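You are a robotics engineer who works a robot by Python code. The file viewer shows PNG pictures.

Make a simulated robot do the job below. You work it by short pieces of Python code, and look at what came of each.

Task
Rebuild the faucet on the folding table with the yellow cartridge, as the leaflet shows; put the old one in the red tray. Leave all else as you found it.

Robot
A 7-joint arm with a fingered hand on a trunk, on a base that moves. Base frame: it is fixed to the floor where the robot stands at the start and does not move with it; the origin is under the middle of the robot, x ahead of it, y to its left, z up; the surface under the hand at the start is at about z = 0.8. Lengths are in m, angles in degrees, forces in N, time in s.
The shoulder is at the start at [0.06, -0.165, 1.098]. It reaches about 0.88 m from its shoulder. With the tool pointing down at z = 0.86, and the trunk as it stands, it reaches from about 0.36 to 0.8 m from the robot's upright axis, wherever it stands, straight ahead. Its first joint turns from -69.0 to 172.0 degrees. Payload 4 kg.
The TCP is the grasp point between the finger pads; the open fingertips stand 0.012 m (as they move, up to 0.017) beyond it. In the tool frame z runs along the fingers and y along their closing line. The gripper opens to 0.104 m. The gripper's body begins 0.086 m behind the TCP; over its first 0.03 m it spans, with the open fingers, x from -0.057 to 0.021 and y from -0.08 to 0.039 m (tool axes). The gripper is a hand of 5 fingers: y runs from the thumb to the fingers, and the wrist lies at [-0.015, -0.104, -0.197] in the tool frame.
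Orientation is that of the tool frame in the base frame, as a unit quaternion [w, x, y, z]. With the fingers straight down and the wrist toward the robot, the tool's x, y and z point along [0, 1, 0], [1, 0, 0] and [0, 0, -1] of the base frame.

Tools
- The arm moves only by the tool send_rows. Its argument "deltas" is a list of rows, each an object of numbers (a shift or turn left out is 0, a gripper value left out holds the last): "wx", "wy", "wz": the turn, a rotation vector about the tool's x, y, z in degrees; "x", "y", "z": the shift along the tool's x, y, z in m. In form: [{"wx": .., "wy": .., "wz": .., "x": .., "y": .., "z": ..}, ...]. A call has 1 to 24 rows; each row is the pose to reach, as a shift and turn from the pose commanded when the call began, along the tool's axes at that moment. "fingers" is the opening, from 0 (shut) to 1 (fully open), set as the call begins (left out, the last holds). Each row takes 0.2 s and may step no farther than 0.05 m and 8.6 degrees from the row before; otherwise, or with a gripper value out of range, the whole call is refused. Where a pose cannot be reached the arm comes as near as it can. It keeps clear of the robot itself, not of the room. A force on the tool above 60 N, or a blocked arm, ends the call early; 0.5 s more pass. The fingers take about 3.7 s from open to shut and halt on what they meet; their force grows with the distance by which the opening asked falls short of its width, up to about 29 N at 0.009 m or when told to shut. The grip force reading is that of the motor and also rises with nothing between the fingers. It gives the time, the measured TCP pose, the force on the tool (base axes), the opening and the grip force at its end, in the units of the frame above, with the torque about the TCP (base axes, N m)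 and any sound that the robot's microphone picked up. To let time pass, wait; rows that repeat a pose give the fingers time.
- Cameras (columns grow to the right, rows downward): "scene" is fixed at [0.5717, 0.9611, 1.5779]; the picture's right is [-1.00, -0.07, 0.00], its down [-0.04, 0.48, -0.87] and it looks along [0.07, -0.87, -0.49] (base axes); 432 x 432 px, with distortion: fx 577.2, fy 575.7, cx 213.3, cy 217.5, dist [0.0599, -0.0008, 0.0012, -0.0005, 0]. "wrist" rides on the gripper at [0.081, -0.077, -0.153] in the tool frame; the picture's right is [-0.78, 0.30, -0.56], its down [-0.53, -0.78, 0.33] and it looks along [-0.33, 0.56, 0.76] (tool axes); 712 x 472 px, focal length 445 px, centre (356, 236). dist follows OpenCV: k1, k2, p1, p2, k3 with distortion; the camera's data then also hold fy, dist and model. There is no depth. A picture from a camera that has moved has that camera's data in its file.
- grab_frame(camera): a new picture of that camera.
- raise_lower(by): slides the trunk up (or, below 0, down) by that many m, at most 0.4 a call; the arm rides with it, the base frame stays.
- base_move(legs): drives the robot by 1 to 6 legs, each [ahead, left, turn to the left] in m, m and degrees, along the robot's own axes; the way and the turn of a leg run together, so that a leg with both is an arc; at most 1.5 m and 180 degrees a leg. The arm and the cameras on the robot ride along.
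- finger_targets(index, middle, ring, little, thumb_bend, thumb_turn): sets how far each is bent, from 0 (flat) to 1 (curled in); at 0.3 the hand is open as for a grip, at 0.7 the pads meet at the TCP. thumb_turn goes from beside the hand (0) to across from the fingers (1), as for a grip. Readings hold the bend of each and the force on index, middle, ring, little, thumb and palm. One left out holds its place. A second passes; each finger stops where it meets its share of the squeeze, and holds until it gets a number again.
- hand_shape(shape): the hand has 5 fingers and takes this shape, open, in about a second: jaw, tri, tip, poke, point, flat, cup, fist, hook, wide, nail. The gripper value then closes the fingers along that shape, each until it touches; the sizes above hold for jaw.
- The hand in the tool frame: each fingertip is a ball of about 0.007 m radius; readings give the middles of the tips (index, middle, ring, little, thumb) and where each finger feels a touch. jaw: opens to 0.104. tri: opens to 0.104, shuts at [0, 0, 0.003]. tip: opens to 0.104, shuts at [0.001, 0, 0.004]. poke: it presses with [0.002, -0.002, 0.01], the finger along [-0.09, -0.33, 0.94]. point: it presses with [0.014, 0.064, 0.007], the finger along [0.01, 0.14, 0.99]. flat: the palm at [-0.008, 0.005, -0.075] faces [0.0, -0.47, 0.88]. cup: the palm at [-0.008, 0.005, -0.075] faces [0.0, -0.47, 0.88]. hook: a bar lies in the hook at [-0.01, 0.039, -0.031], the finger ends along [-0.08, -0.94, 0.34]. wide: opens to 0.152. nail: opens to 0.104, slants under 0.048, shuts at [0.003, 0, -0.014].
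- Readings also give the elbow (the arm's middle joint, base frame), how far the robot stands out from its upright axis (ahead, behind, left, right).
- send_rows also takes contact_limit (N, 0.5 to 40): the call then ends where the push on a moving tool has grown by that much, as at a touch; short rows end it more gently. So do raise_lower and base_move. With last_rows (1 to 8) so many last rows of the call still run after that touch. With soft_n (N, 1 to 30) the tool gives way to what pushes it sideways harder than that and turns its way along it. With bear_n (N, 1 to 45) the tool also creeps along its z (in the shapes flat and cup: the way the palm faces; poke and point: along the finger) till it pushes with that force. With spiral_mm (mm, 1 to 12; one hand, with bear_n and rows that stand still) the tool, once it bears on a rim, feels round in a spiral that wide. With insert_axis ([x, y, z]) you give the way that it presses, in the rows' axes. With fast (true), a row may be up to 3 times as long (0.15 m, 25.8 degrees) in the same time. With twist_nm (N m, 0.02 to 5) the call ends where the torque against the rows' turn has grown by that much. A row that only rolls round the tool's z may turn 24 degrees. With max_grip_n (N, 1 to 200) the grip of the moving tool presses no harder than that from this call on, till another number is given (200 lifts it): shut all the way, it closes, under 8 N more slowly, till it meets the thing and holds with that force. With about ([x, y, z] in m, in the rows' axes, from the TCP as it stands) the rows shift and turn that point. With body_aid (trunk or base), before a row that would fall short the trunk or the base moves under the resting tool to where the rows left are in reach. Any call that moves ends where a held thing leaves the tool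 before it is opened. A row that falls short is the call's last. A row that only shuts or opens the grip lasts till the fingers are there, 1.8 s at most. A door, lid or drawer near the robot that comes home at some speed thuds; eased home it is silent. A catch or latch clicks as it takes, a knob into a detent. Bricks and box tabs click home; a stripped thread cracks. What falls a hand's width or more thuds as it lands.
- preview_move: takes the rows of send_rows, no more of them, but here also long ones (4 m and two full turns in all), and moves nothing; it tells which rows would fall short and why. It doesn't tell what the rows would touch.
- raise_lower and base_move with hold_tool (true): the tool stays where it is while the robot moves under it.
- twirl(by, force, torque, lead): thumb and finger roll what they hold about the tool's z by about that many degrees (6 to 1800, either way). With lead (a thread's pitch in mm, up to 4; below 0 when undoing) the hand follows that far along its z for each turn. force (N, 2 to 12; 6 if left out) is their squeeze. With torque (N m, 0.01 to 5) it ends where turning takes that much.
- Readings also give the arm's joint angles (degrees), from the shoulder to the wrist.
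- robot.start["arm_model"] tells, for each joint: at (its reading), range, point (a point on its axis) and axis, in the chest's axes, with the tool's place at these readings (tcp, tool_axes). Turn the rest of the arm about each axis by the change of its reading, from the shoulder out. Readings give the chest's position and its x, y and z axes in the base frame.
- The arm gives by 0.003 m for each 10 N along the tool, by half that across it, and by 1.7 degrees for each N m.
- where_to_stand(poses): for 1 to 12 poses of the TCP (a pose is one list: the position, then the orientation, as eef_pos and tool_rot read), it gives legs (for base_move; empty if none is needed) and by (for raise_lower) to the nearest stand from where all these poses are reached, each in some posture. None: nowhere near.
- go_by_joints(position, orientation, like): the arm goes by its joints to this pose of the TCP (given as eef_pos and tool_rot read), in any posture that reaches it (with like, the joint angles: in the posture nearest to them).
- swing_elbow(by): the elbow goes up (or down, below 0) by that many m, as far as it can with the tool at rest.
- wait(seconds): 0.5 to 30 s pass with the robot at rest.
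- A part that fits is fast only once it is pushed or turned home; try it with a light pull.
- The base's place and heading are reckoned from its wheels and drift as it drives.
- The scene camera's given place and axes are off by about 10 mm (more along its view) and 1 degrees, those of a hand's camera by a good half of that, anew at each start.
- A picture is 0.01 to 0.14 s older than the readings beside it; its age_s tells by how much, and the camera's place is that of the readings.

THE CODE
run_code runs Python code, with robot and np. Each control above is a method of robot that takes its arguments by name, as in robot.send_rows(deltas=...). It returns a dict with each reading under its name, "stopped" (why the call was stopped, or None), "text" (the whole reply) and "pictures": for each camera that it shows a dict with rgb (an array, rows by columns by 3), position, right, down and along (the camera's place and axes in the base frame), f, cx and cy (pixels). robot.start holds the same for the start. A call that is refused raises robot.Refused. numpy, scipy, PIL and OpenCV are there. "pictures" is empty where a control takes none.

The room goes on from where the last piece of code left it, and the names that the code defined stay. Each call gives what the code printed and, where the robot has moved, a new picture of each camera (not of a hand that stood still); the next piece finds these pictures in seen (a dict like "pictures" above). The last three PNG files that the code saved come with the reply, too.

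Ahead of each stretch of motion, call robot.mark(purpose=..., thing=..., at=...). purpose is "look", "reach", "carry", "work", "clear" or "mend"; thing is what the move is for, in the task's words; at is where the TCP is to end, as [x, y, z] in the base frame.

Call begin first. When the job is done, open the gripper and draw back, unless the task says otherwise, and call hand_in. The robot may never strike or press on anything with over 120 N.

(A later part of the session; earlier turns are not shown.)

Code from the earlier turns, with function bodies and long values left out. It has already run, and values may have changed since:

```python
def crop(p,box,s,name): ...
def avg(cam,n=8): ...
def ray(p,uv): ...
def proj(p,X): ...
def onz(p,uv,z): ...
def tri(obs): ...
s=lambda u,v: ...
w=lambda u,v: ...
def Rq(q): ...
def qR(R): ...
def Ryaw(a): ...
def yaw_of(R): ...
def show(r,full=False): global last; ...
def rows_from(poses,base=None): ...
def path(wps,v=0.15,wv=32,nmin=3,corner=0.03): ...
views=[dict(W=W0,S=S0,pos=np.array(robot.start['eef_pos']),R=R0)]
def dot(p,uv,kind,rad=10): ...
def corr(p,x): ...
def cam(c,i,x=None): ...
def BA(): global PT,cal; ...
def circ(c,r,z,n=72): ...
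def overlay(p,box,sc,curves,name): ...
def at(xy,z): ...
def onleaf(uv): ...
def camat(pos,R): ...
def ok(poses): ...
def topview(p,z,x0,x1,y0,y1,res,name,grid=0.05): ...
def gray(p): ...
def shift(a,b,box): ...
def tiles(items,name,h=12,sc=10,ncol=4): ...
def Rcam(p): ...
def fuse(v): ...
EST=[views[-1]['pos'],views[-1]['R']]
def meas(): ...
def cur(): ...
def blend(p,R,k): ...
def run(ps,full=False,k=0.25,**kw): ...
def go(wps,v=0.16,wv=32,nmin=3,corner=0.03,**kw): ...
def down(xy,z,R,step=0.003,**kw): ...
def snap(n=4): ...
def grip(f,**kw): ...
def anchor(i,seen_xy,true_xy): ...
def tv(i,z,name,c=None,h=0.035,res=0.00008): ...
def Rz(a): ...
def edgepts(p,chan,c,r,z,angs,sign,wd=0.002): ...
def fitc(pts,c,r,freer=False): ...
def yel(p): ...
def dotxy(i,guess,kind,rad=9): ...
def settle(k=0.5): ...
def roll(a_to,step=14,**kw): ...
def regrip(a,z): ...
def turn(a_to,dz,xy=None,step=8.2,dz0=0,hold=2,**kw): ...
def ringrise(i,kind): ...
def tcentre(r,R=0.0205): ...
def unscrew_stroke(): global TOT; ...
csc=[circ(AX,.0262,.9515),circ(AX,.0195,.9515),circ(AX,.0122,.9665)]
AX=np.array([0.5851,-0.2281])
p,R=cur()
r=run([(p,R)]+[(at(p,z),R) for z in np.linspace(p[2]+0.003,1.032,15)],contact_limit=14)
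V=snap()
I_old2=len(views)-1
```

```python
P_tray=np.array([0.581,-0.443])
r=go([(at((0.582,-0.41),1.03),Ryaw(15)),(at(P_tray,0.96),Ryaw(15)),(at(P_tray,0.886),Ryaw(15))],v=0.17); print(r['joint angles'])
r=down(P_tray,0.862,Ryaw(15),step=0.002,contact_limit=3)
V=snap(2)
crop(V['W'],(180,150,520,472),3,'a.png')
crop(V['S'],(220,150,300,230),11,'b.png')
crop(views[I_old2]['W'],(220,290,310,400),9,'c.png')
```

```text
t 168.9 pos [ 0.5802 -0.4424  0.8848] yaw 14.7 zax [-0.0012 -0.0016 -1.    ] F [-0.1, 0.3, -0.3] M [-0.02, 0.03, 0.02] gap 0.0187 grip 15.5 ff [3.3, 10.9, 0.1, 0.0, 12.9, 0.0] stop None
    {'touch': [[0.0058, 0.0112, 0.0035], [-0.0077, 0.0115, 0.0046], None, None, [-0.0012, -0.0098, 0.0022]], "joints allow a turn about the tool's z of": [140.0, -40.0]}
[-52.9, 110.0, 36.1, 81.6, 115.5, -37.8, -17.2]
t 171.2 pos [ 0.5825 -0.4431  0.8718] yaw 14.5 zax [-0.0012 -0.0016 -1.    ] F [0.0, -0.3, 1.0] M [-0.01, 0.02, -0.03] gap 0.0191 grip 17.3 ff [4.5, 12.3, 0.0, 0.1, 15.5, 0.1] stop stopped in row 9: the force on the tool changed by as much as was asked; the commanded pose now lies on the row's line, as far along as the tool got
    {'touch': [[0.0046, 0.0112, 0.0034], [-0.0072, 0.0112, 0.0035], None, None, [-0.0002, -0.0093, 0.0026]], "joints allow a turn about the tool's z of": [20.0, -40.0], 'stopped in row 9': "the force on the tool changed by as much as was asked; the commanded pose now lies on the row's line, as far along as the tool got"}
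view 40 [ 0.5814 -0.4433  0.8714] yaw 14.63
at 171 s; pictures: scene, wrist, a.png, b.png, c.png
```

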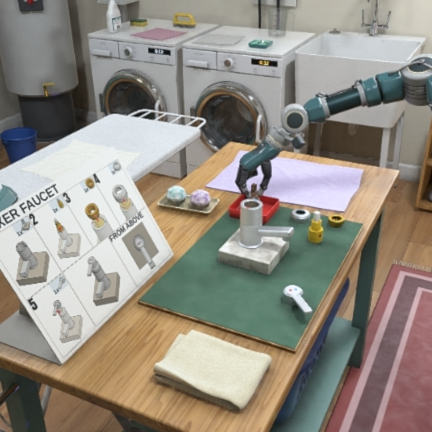

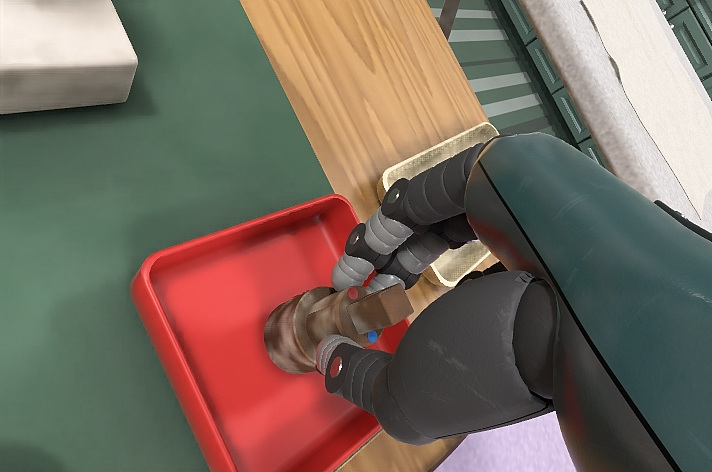

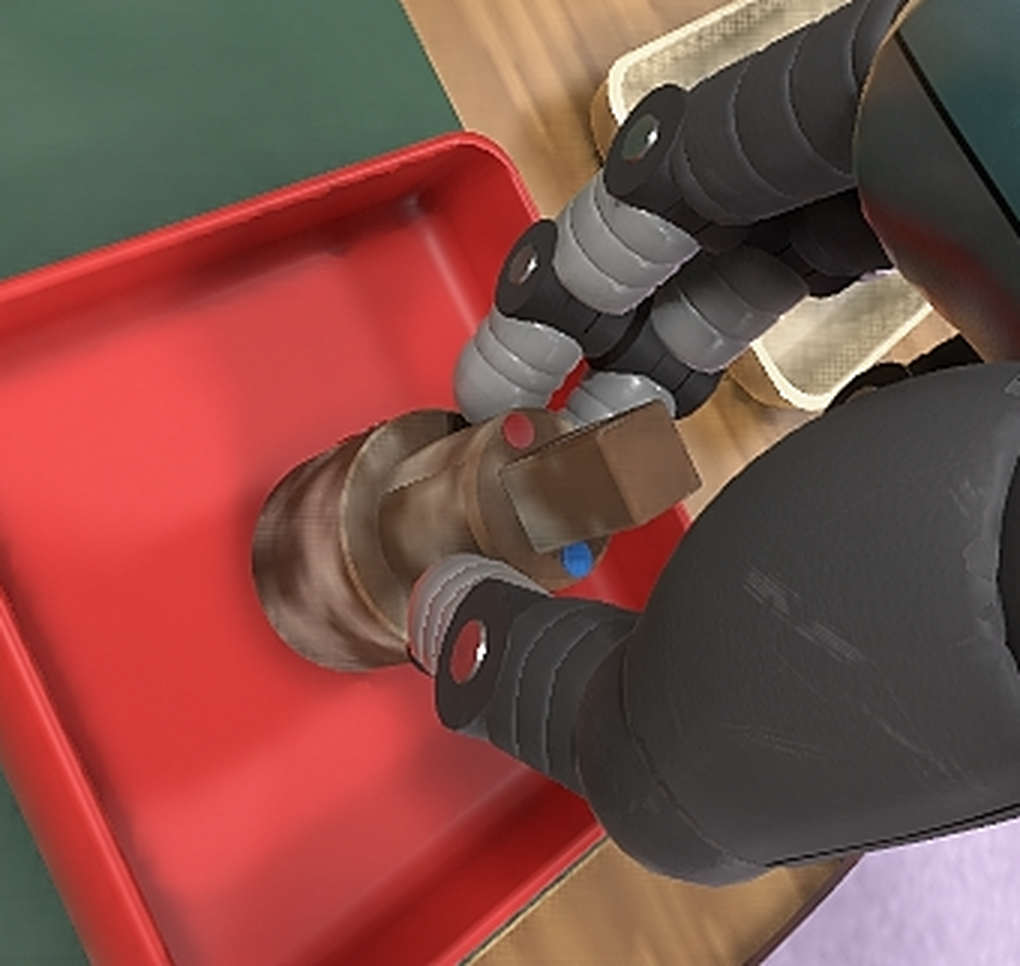

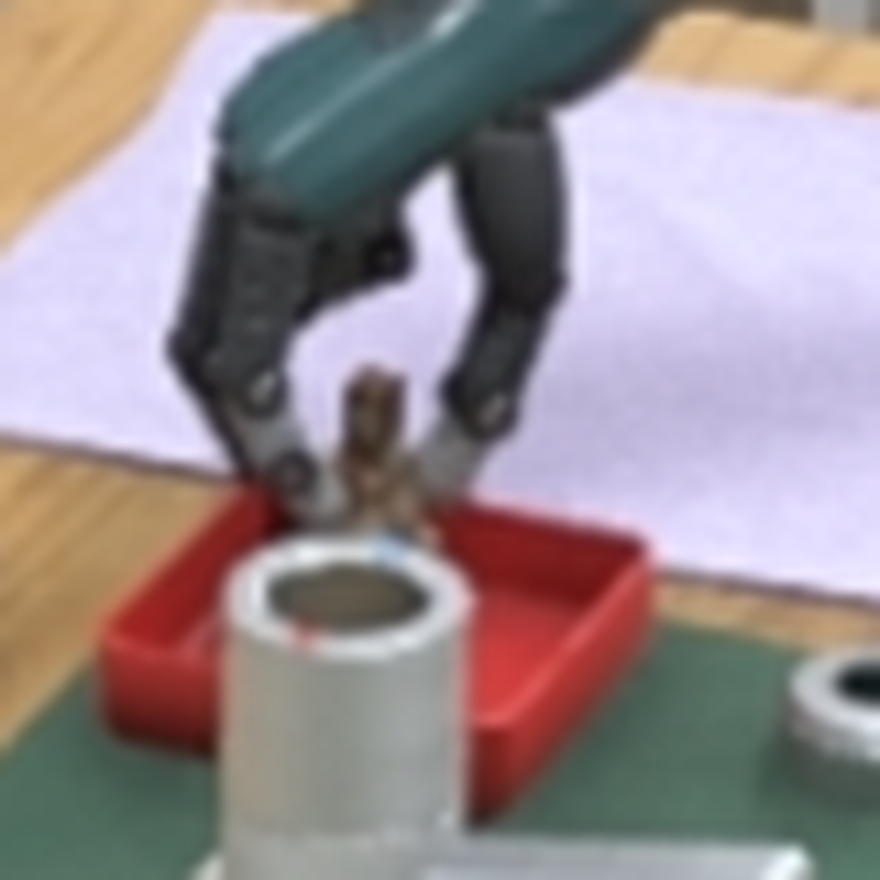

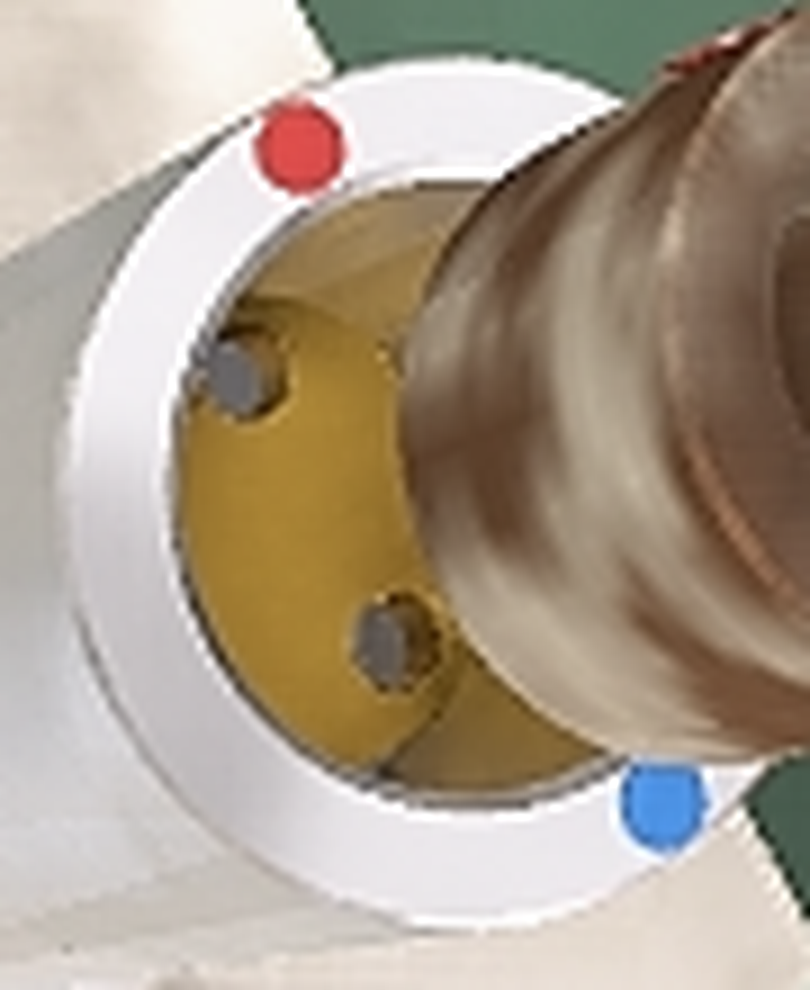

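```python
robot.mark(purpose='clear',thing='old cartridge',at=[0.581,-0.443,0.93])
r=grip(0.48)
V=snap(2)
crop(V['W'],(180,150,520,472),3,'a.png')
NC=np.array([0.4235,-0.2995]); NA=120.
def sq(c,h,z,a):
    u=np.array([np.cos(np.radians(a)),np.sin(np.radians(a))]); v=np.array([-u[1],u[0]]); t=np.linspace(-1,1,9)[:,None]
    P=np.vstack([u+t*v,-u+t*v,v+t*u,-v+t*u])*h+c[:2]; return np.c_[P,np.full(len(P),z)]
def cartmodel(c,zn,a):
    u=np.array([np.cos(np.radians(a)),np.sin(np.radians(a))])
    return [circ(c,.0125,zn),circ(c,.0125,zn-.022),circ(c,.0178,zn-.022),circ(c,.0178,zn-.057),sq(c,.006,zn+.021,a),sq(c,.006,zn,a),circ(c+u*.0093,.0025,zn,16),circ(c-u*.0093,.0025,zn,16)]
m=cartmodel(NC,0.8737,NA)
overlay(cam('W',33),(160,95,275,220),8,m,'b.png'); overlay(cam('W',12),(0,195,100,330),7,m,'c.png')
```

```text
t 172.7 pos [ 0.5825 -0.4431  0.8717] yaw 14.5 zax [-0.0012 -0.0016 -1.    ] F [0.4, 0.5, 0.9] M [0.03, 0.01, 0.02] gap 0.0495 grip 0.1 ff [0.0, 0.1, 0.0, 0.0, 0.1, 0.0] stop None
    {'mean force': [-0.12, 0.0, 0.46], "joints allow a turn about the tool's z of": [20.0, -40.0]}
view 41 [ 0.5813 -0.4433  0.8714] yaw 14.63
at 173 s; pictures: scene, wrist, a.png, b.png, c.png
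```

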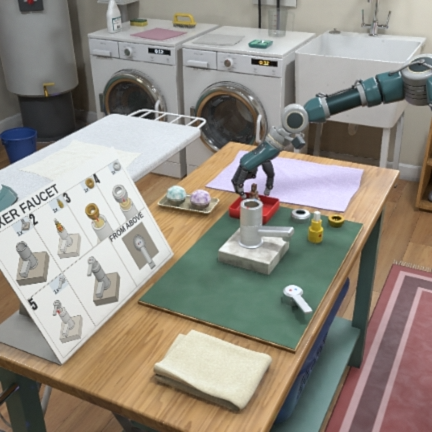

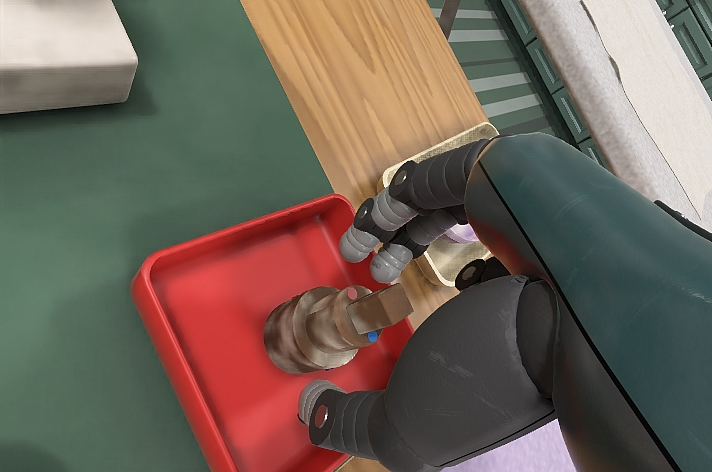

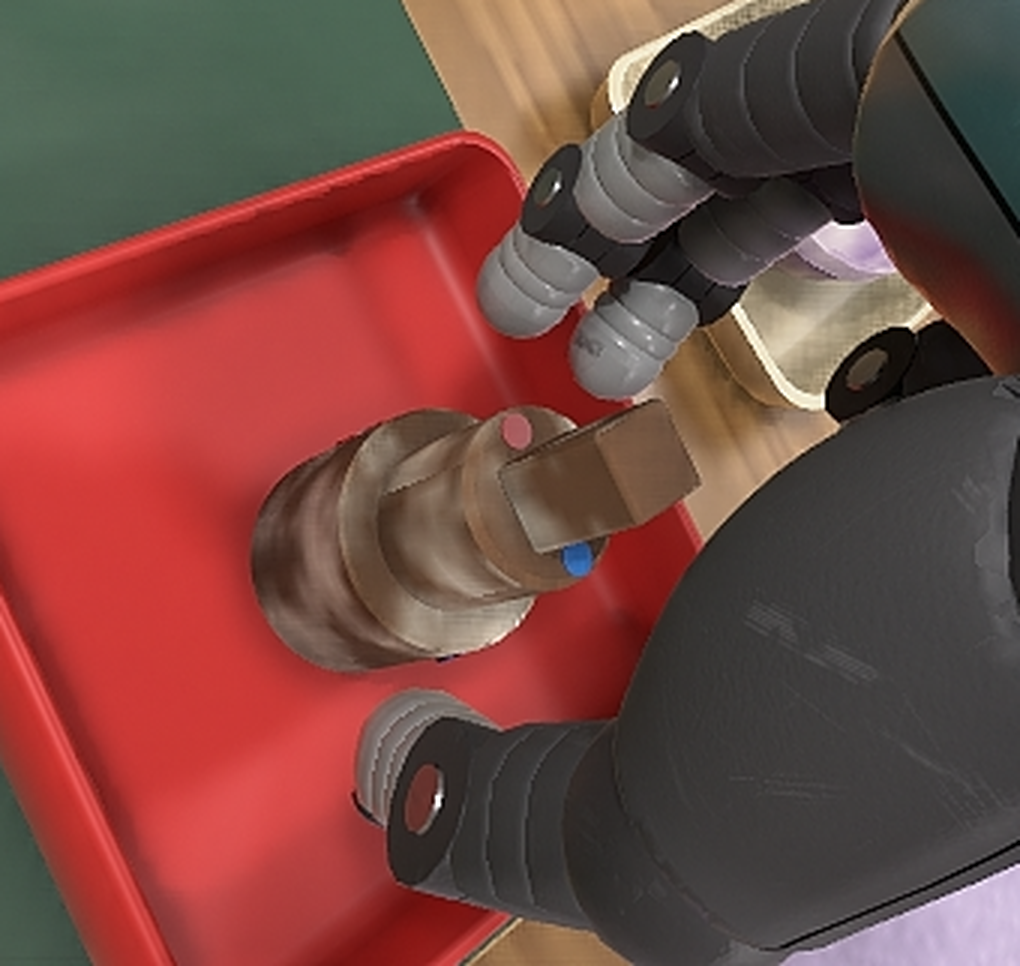

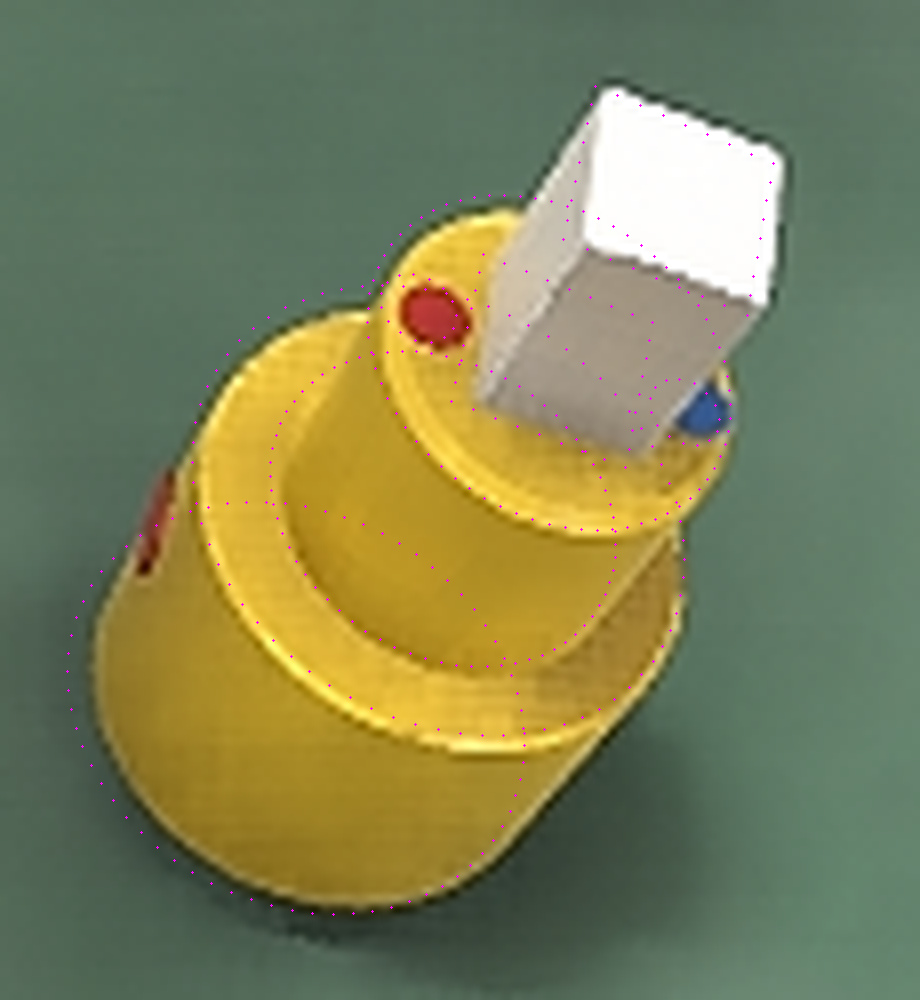

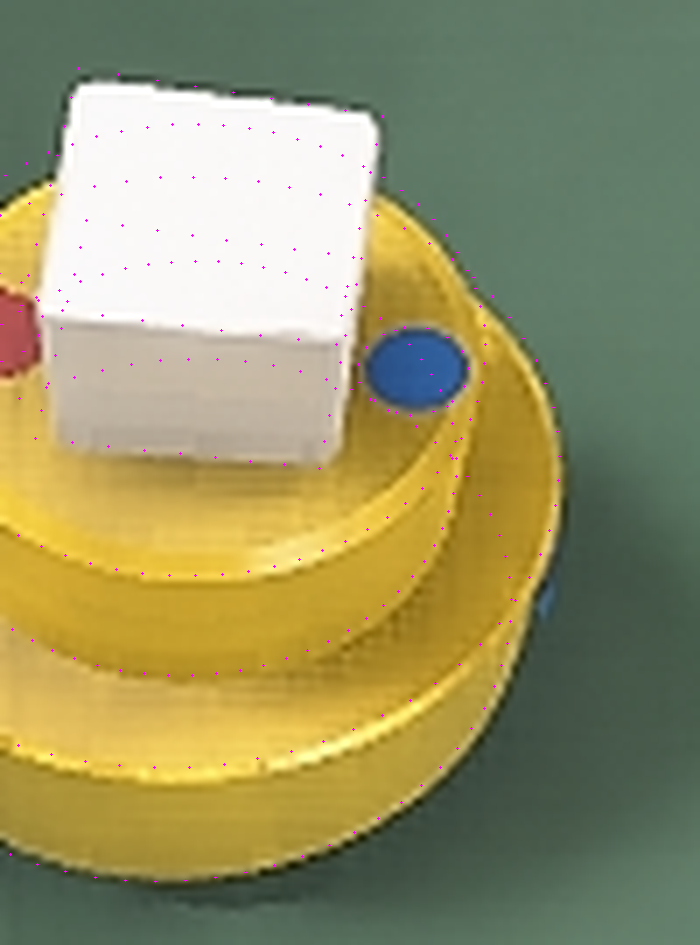

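```python
NC=np.array([0.4238,-0.3002])
robot.mark(purpose='reach',thing='yellow cartridge',at=[0.4238,-0.3002,0.872])
settle(); p=cur()[0]
r=go([(at(p,0.945),Ryaw(15)),(at(NC,0.93),Ryaw(64))],v=0.17,corner=0.025); print(r['joint angles'])
V=snap(); i=len(views)-1
overlay(cam('W',i),(200,270,360,410),7,cartmodel(NC,0.8732,122),'a.png')
def dots(i,c,a,rad_,z,rad=7):
    u=np.array([np.cos(np.radians(a)),np.sin(np.radians(a))])
    d1,uv1=dotxy(i,at(c+u*rad_,z),'r',rad); d2,uv2=dotxy(i,at(c-u*rad_,z),'b',rad); d=d1-d2
    print('dots',np.array(uv1),np.array(uv2),'centre',(d1+d2)/2,'ang %.1f'%np.degrees(np.arctan2(d[1],d[0])),'half %.4f'%(np.linalg.norm(d)/2)); return (d1+d2)/2,np.degrees(np.arctan2(d[1],d[0]))
dots(36,AX,67.8,0.0228,0.952); dots(37,AX,67.8,0.0228,0.952,9); dots(39,AX,67.8,0.0228,0.952)
_=tv(i,0.894,'b.png',NC,0.025,0.00006)
```

```text
t 175.6 pos [ 0.4211 -0.3006  0.9327] yaw 64.2 zax [ 0.0058 -0.0013 -1.    ] F [0.3, -0.9, -0.3] M [0.0, 0.0, -0.01] gap 0.0495 grip 0.1 ff [0.0, 0.0, 0.1, 0.0, 0.0, 0.0] stop None
    {"joints allow a turn about the tool's z of": [200.0, -150.0]}
[-31.2, 91.8, 34.7, 112.1, 118.2, -65.2, -46.3]
view 42 [ 0.4216 -0.3002  0.932 ] yaw 64.24
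dots [261.7248 304.6107] [303.6759 380.8393] centre [ 0.585  -0.2279] ang 67.1 half 0.0227
dots [315.0565 275.3119] [366.6701 368.7738] centre [ 0.5841 -0.2281] ang 67.1 half 0.0227
dots [253.435  306.5128] [293.6241 379.4985] centre [ 0.5842 -0.2286] ang 67.0 half 0.0226
at 176 s; pictures: scene, wrist, a.png, b.png
```

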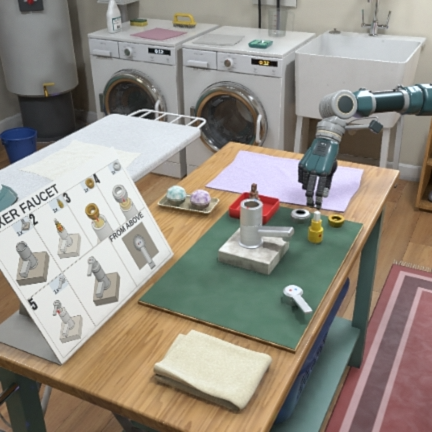

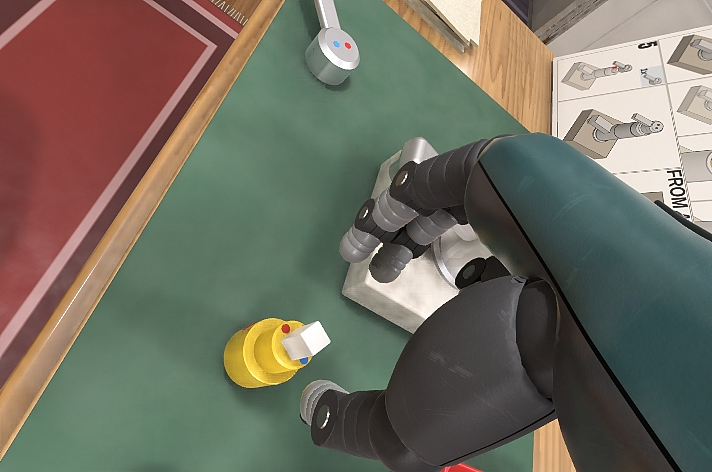

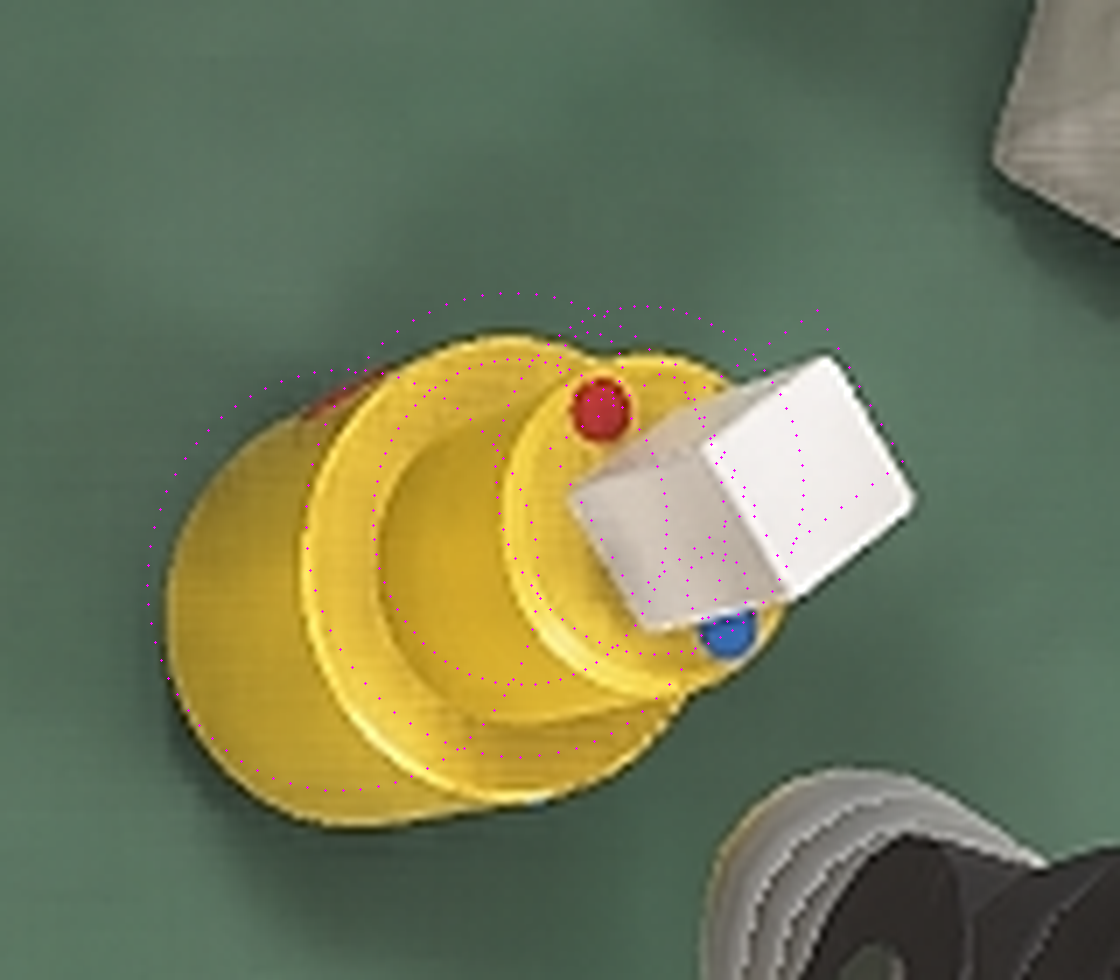

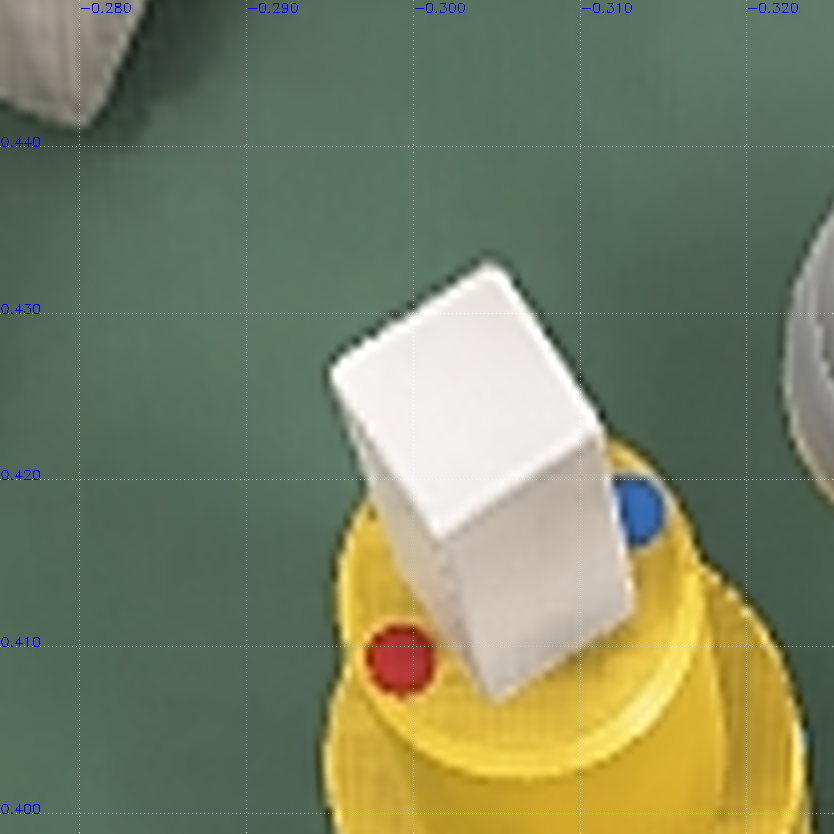

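```python
NC=np.array([0.4247,-0.303])
blend(views[-1]['pos'],cur()[1],1.0); blend(views[-1]['pos'],views[-1]['R'],0.4)
r=go([(at(NC,0.905),Ryaw(64)),(at(NC,0.872),Ryaw(64))],v=0.08,corner=0.01,fingers=0.36)
V=snap(2); i=len(views)-1
overlay(cam('W',i),(250,220,450,410),5,cartmodel(V['pos'][:2],0.8732,123.3),'a.png')
crop(V['S'],(285,185,350,250),13,'b.png')
```

```text
t 177.1 pos [ 0.4247 -0.3042  0.8701] yaw 64.2 zax [ 0.0009  0.0039 -1.    ] F [0.2, 0.1, 0.5] M [-0.01, 0.01, 0.0] gap 0.0367 grip 0.1 ff [0.0, 0.0, 0.1, 0.1, 0.0, 0.0] stop None
    {"joints allow a turn about the tool's z of": [190.0, -150.0]}
view 43 [ 0.424  -0.3041  0.8695] yaw 64.23
at 177 s; pictures: scene, wrist, a.png, b.png
```

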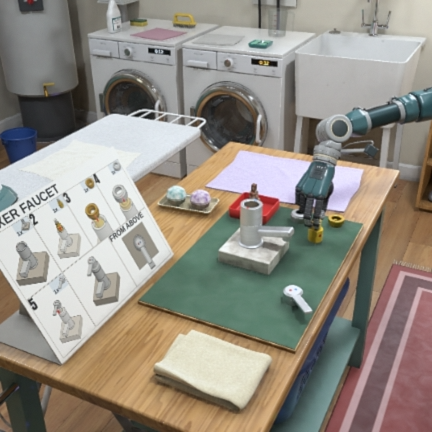

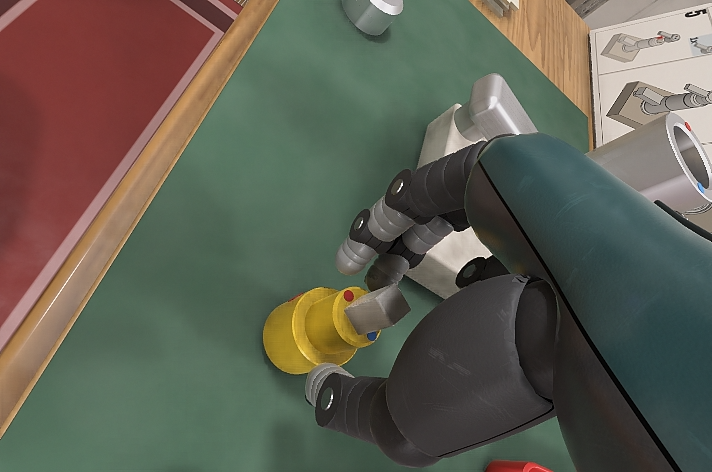

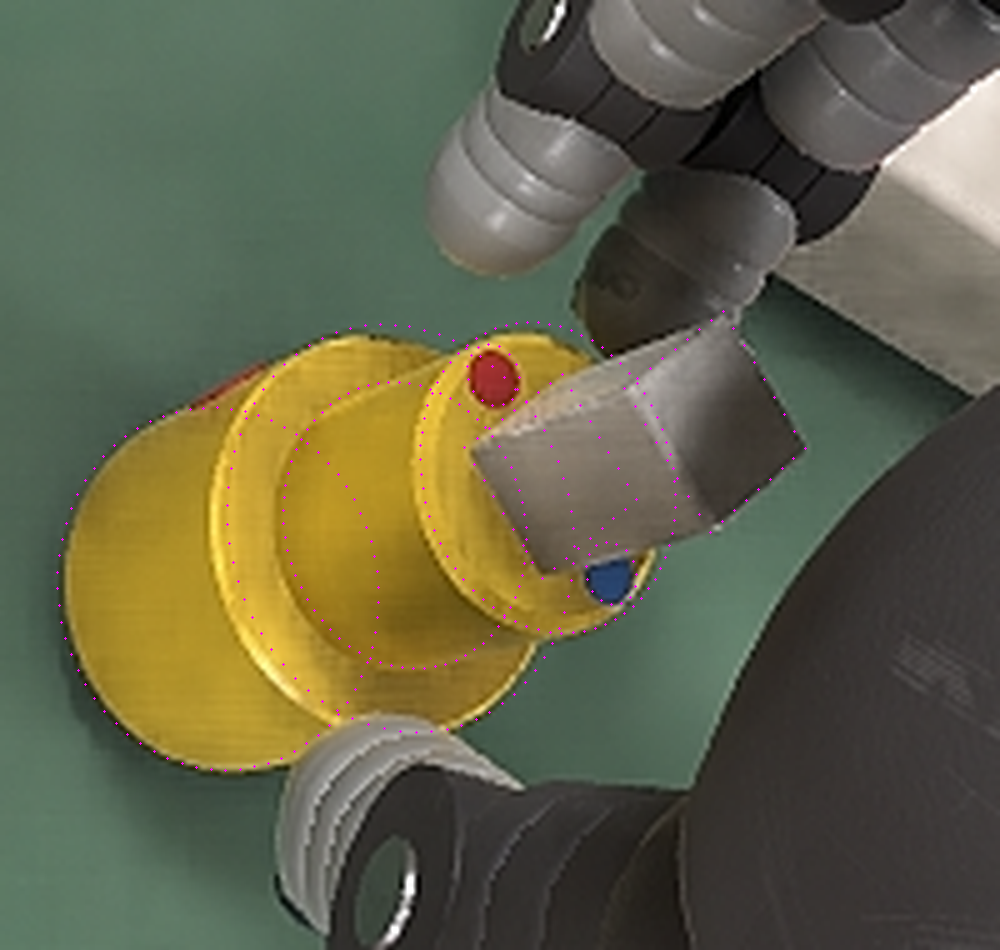

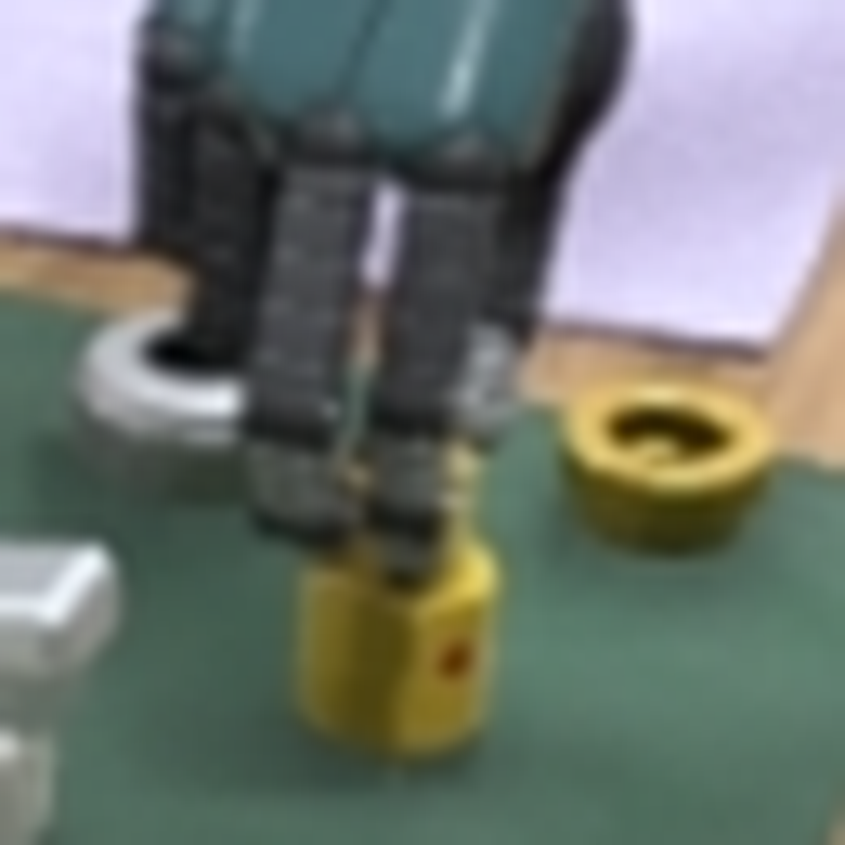

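```python
blend(V['pos'],V['R'],0.7); p,R=cur()
r=run([(p+[0,0,0.0022],R)],fingers=0.31)
r=grip(0.0,max_grip_n=24); print(r['fingertips'])
V=snap(2); i=len(views)-1
overlay(cam('W',i),(250,220,450,410),5,cartmodel(V['pos'][:2],0.8732,123.3),'a.png')
```

```text
t 177.8 pos [ 0.4249 -0.3043  0.8732] yaw 64.2 zax [ 0.0009  0.0039 -1.    ] F [-0.9, 0.6, 0.6] M [-0.03, 0.0, -0.01] gap 0.032 grip 0.0 ff [0.0, 0.0, 0.0, 0.0, 0.0, 0.1] stop None
    {"joints allow a turn about the tool's z of": [190.0, -150.0]}
t 179.3 pos [ 0.4248 -0.3044  0.8729] yaw 64.2 zax [ 0.0009  0.0039 -1.    ] F [0.6, 0.3, 0.2] M [-0.01, -0.02, 0.04] gap 0.0145 grip 23.8 ff [11.0, 12.5, 0.0, 0.0, 21.9, 0.0] stop None
    {'mean force': [0.27, 0.37, 0.36], 'touch': [[0.0046, 0.0107, 0.0045], [-0.0071, 0.0111, 0.0038], None, None, [0.0012, -0.0098, 0.0029]], "joints allow a turn about the tool's z of": [190.0, -150.0]}
[[0.0082, 0.015, 0.0039], [-0.0089, 0.015, 0.0042], [-0.0248, -0.007, -0.0613], [-0.0366, -0.0083, -0.0664], [0.0013, -0.0153, 0.0032]]
view 44 [ 0.4249 -0.3044  0.8728] yaw 64.24
at 179 s; pictures: scene, wrist, a.png
```

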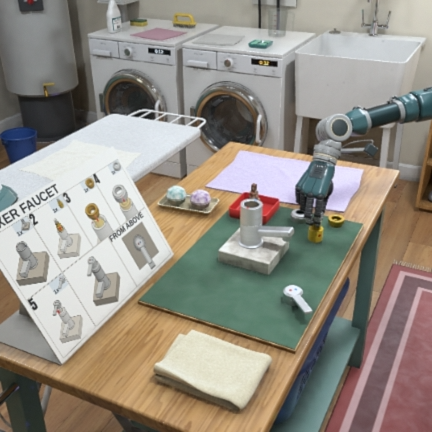

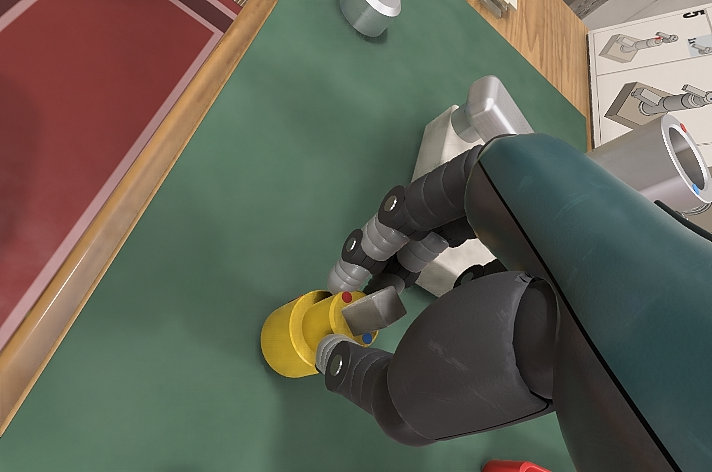

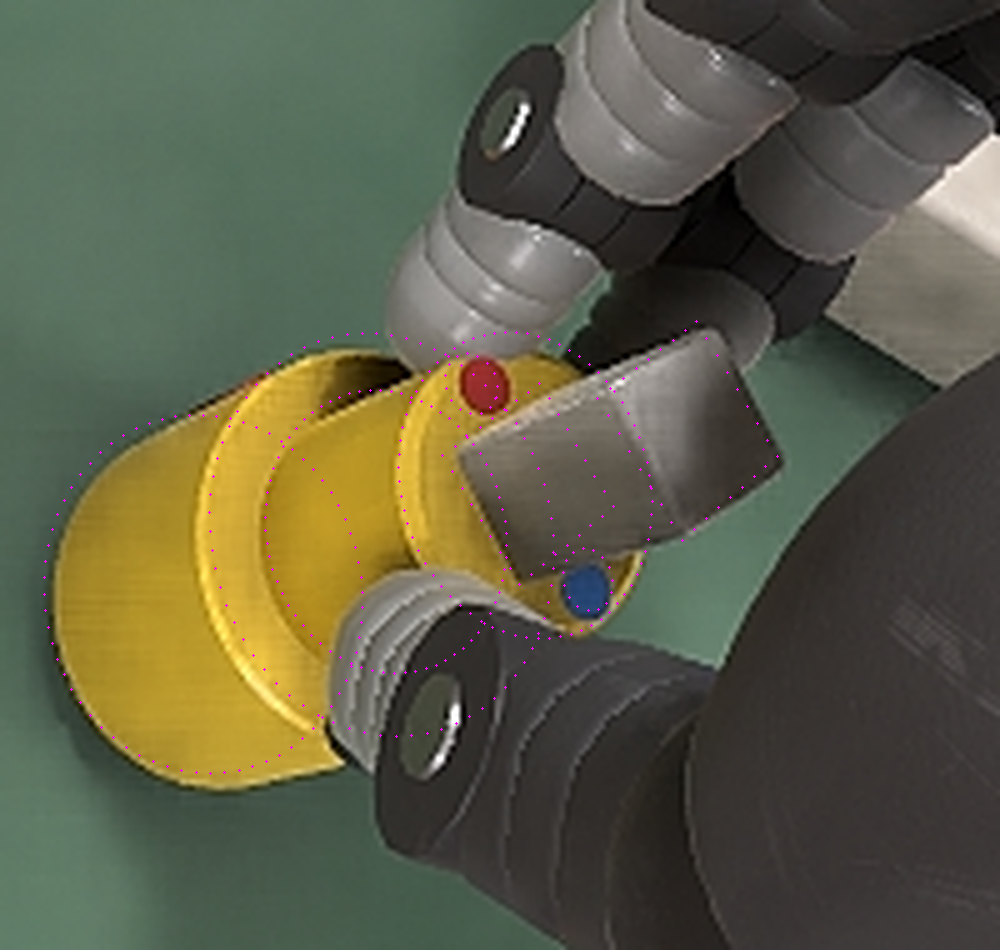

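```python
robot.mark(purpose='carry',thing='yellow cartridge',at=[0.585,-0.228,0.966])
settle(); p=cur()[0]
r=go([(at(p,0.93),Ryaw(60)),(at((0.47,-0.28),1.036),Ryaw(38)),(at(AX,1.032),Ryaw(12))],v=0.16); print(r['joint angles'])
V=snap(); i=len(views)-1
cb,ab=dots(i,AX,67.8,0.0228,0.952)
cc,ac=dots(i,V['pos'][:2],67.8,0.0093,V['pos'][2]+0.0008,8)
dots(39,views[39]['pos'][:2],67.8,0.0093,views[39]['pos'][2]+0.004,8)
overlay(cam('W',i),(200,250,430,420),5,cartmodel(cc,V['pos'][2]+0.0003,ac)+[circ(cb,.0195,.9515)],'a.png')
crop(V['S'],(220,150,290,230),12,'b.png')
```

```text
t 182.1 pos [ 0.5869 -0.2281  1.0316] yaw 12.0 zax [-0.0019  0.0041 -1.    ] F [-1.0, 0.0, -0.1] M [-0.02, 0.03, 0.01] gap 0.0144 grip 23.8 ff [9.9, 14.1, 0.0, 0.0, 23.3, 0.1] stop None
    {'touch': [[0.006, 0.0102, 0.0032], [-0.007, 0.0122, 0.0044], None, None, [0.0001, -0.0105, 0.0021]], "joints allow a turn about the tool's z of": [100.0, -110.0]}
[-36.7, 130.0, 38.3, 100.3, 102.7, -45.7, 28.9]
view 45 [ 0.5869 -0.2284  1.0312] yaw 12.00
dots [251.9838 310.3763] [290.4208 385.1398] centre [ 0.5844 -0.2283] ang 67.1 half 0.0226
dots [345.6198 298.189 ] [368.475  338.8916] centre [ 0.5863 -0.2291] ang 69.2 half 0.0095
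dots [352.1984 292.7024] [372.3043 335.2529] centre [ 0.5846 -0.2296] ang 62.3 half 0.0094
at 182 s; pictures: scene, wrist, a.png, b.png
```

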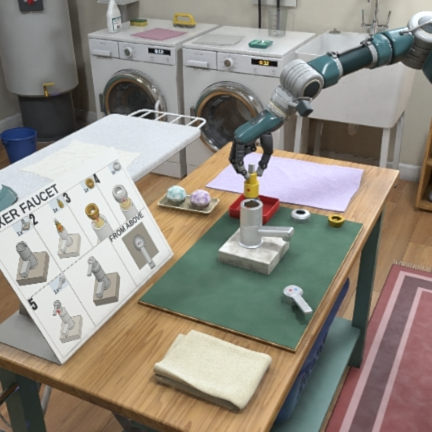

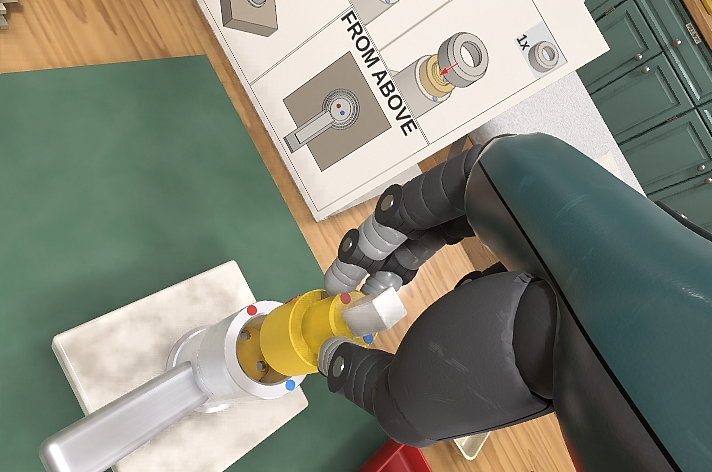

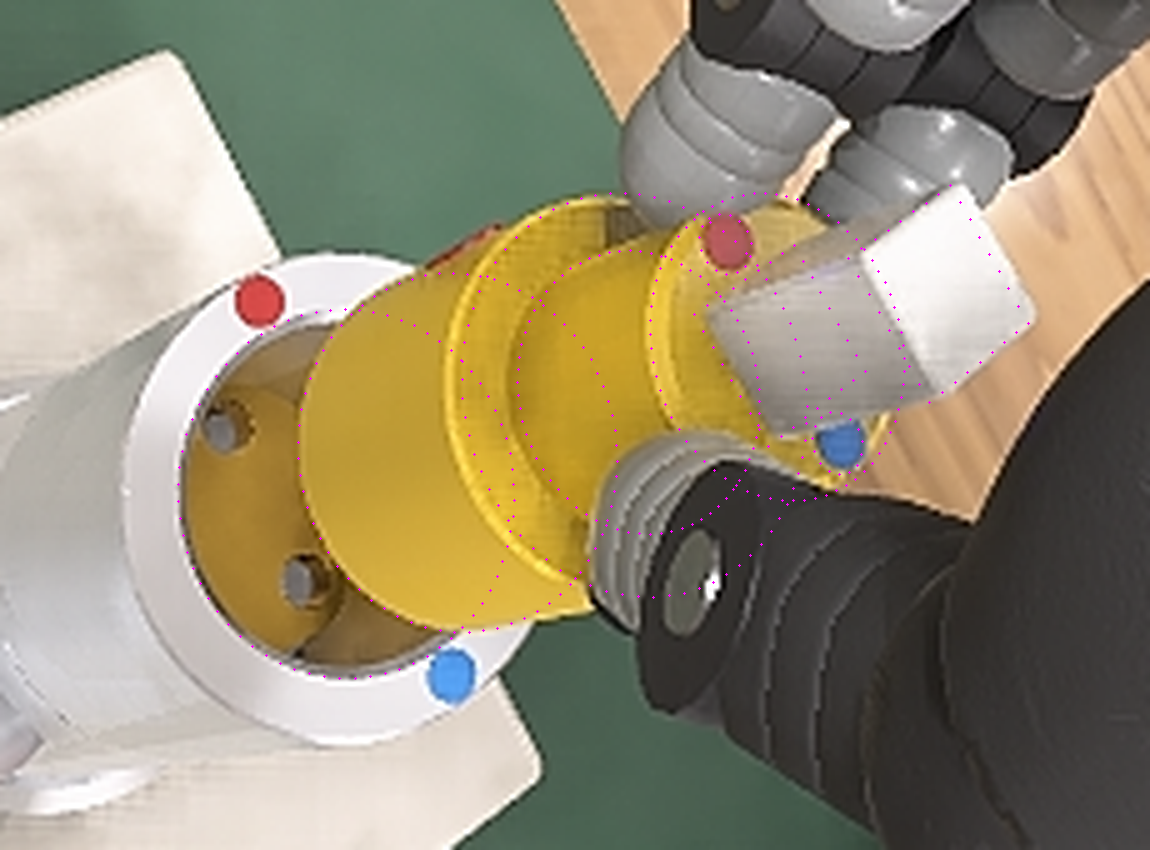

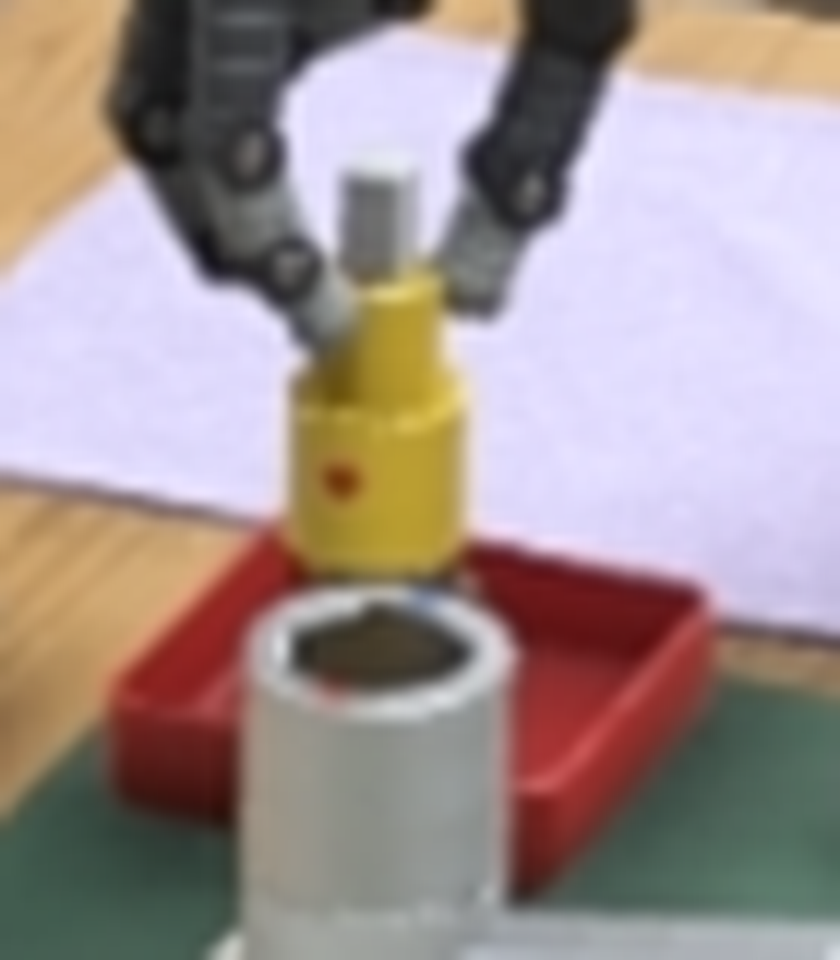

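```python
def rel(d,da=0):
    p,R=cur(); return p+np.array(d),Rz(da)*R
EST[0]=V['pos'].copy()
d=cb-cc
r=go([rel([d[0],d[1],-0.013],ab-ac)],v=0.04)
V=snap(2); i=len(views)-1
cb,ab=dots(i,AX,67.8,0.0228,0.952); cc,ac=dots(i,V['pos'][:2],67.8,0.0093,V['pos'][2]+0.0008,8); print(cb-cc,ab-ac)
overlay(cam('W',i),(200,250,430,420),5,cartmodel(cc,V['pos'][2]+0.0003,ac)+[circ(cb,.0195,.9515)],'a.png')
if np.linalg.norm(cb-cc)<0.002 and abs(ab-ac)<2:
    EST[0]=V['pos'].copy(); p,R=rel([*(0.7*(cb-cc)),0],0.7*(ab-ac))
    r=down(p,0.977,R,step=0.004,contact_limit=5)
    V=snap(2); i=len(views)-1
    cb,ab=dots(i,AX,67.8,0.0228,0.952,9); cc,ac=dots(i,V['pos'][:2],67.8,0.0093,V['pos'][2]+0.0008,8); print(cb-cc,ab-ac)
    crop(V['W'],(250,220,450,410),5,'b.png')
```

```text
t 183.3 pos [ 0.584  -0.2278  1.0181] yaw 9.8 zax [ 0.  0. -1.] F [0.1, -0.1, -0.7] M [0.03, 0.01, -0.04] gap 0.0151 grip 24.0 ff [9.3, 11.4, 0.1, 0.1, 21.7, 0.0] stop None
    {'touch': [[0.0066, 0.0099, 0.0032], [-0.0094, 0.0122, 0.0038], None, None, [-0.0004, -0.0095, 0.0019]], "joints allow a turn about the tool's z of": [100.0, -110.0]}
view 46 [ 0.5839 -0.2279  1.0181] yaw 9.83
dots [263.7885 301.8892] [306.51   379.5346] centre [ 0.5841 -0.2286] ang 66.7 half 0.0231
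dots [349.0949 297.8564] [369.5968 338.6156] centre [ 0.5841 -0.2295] ang 64.0 half 0.0092
[0.     0.0008] 2.7724338409044833
at 183 s; pictures: scene, wrist, a.png
```

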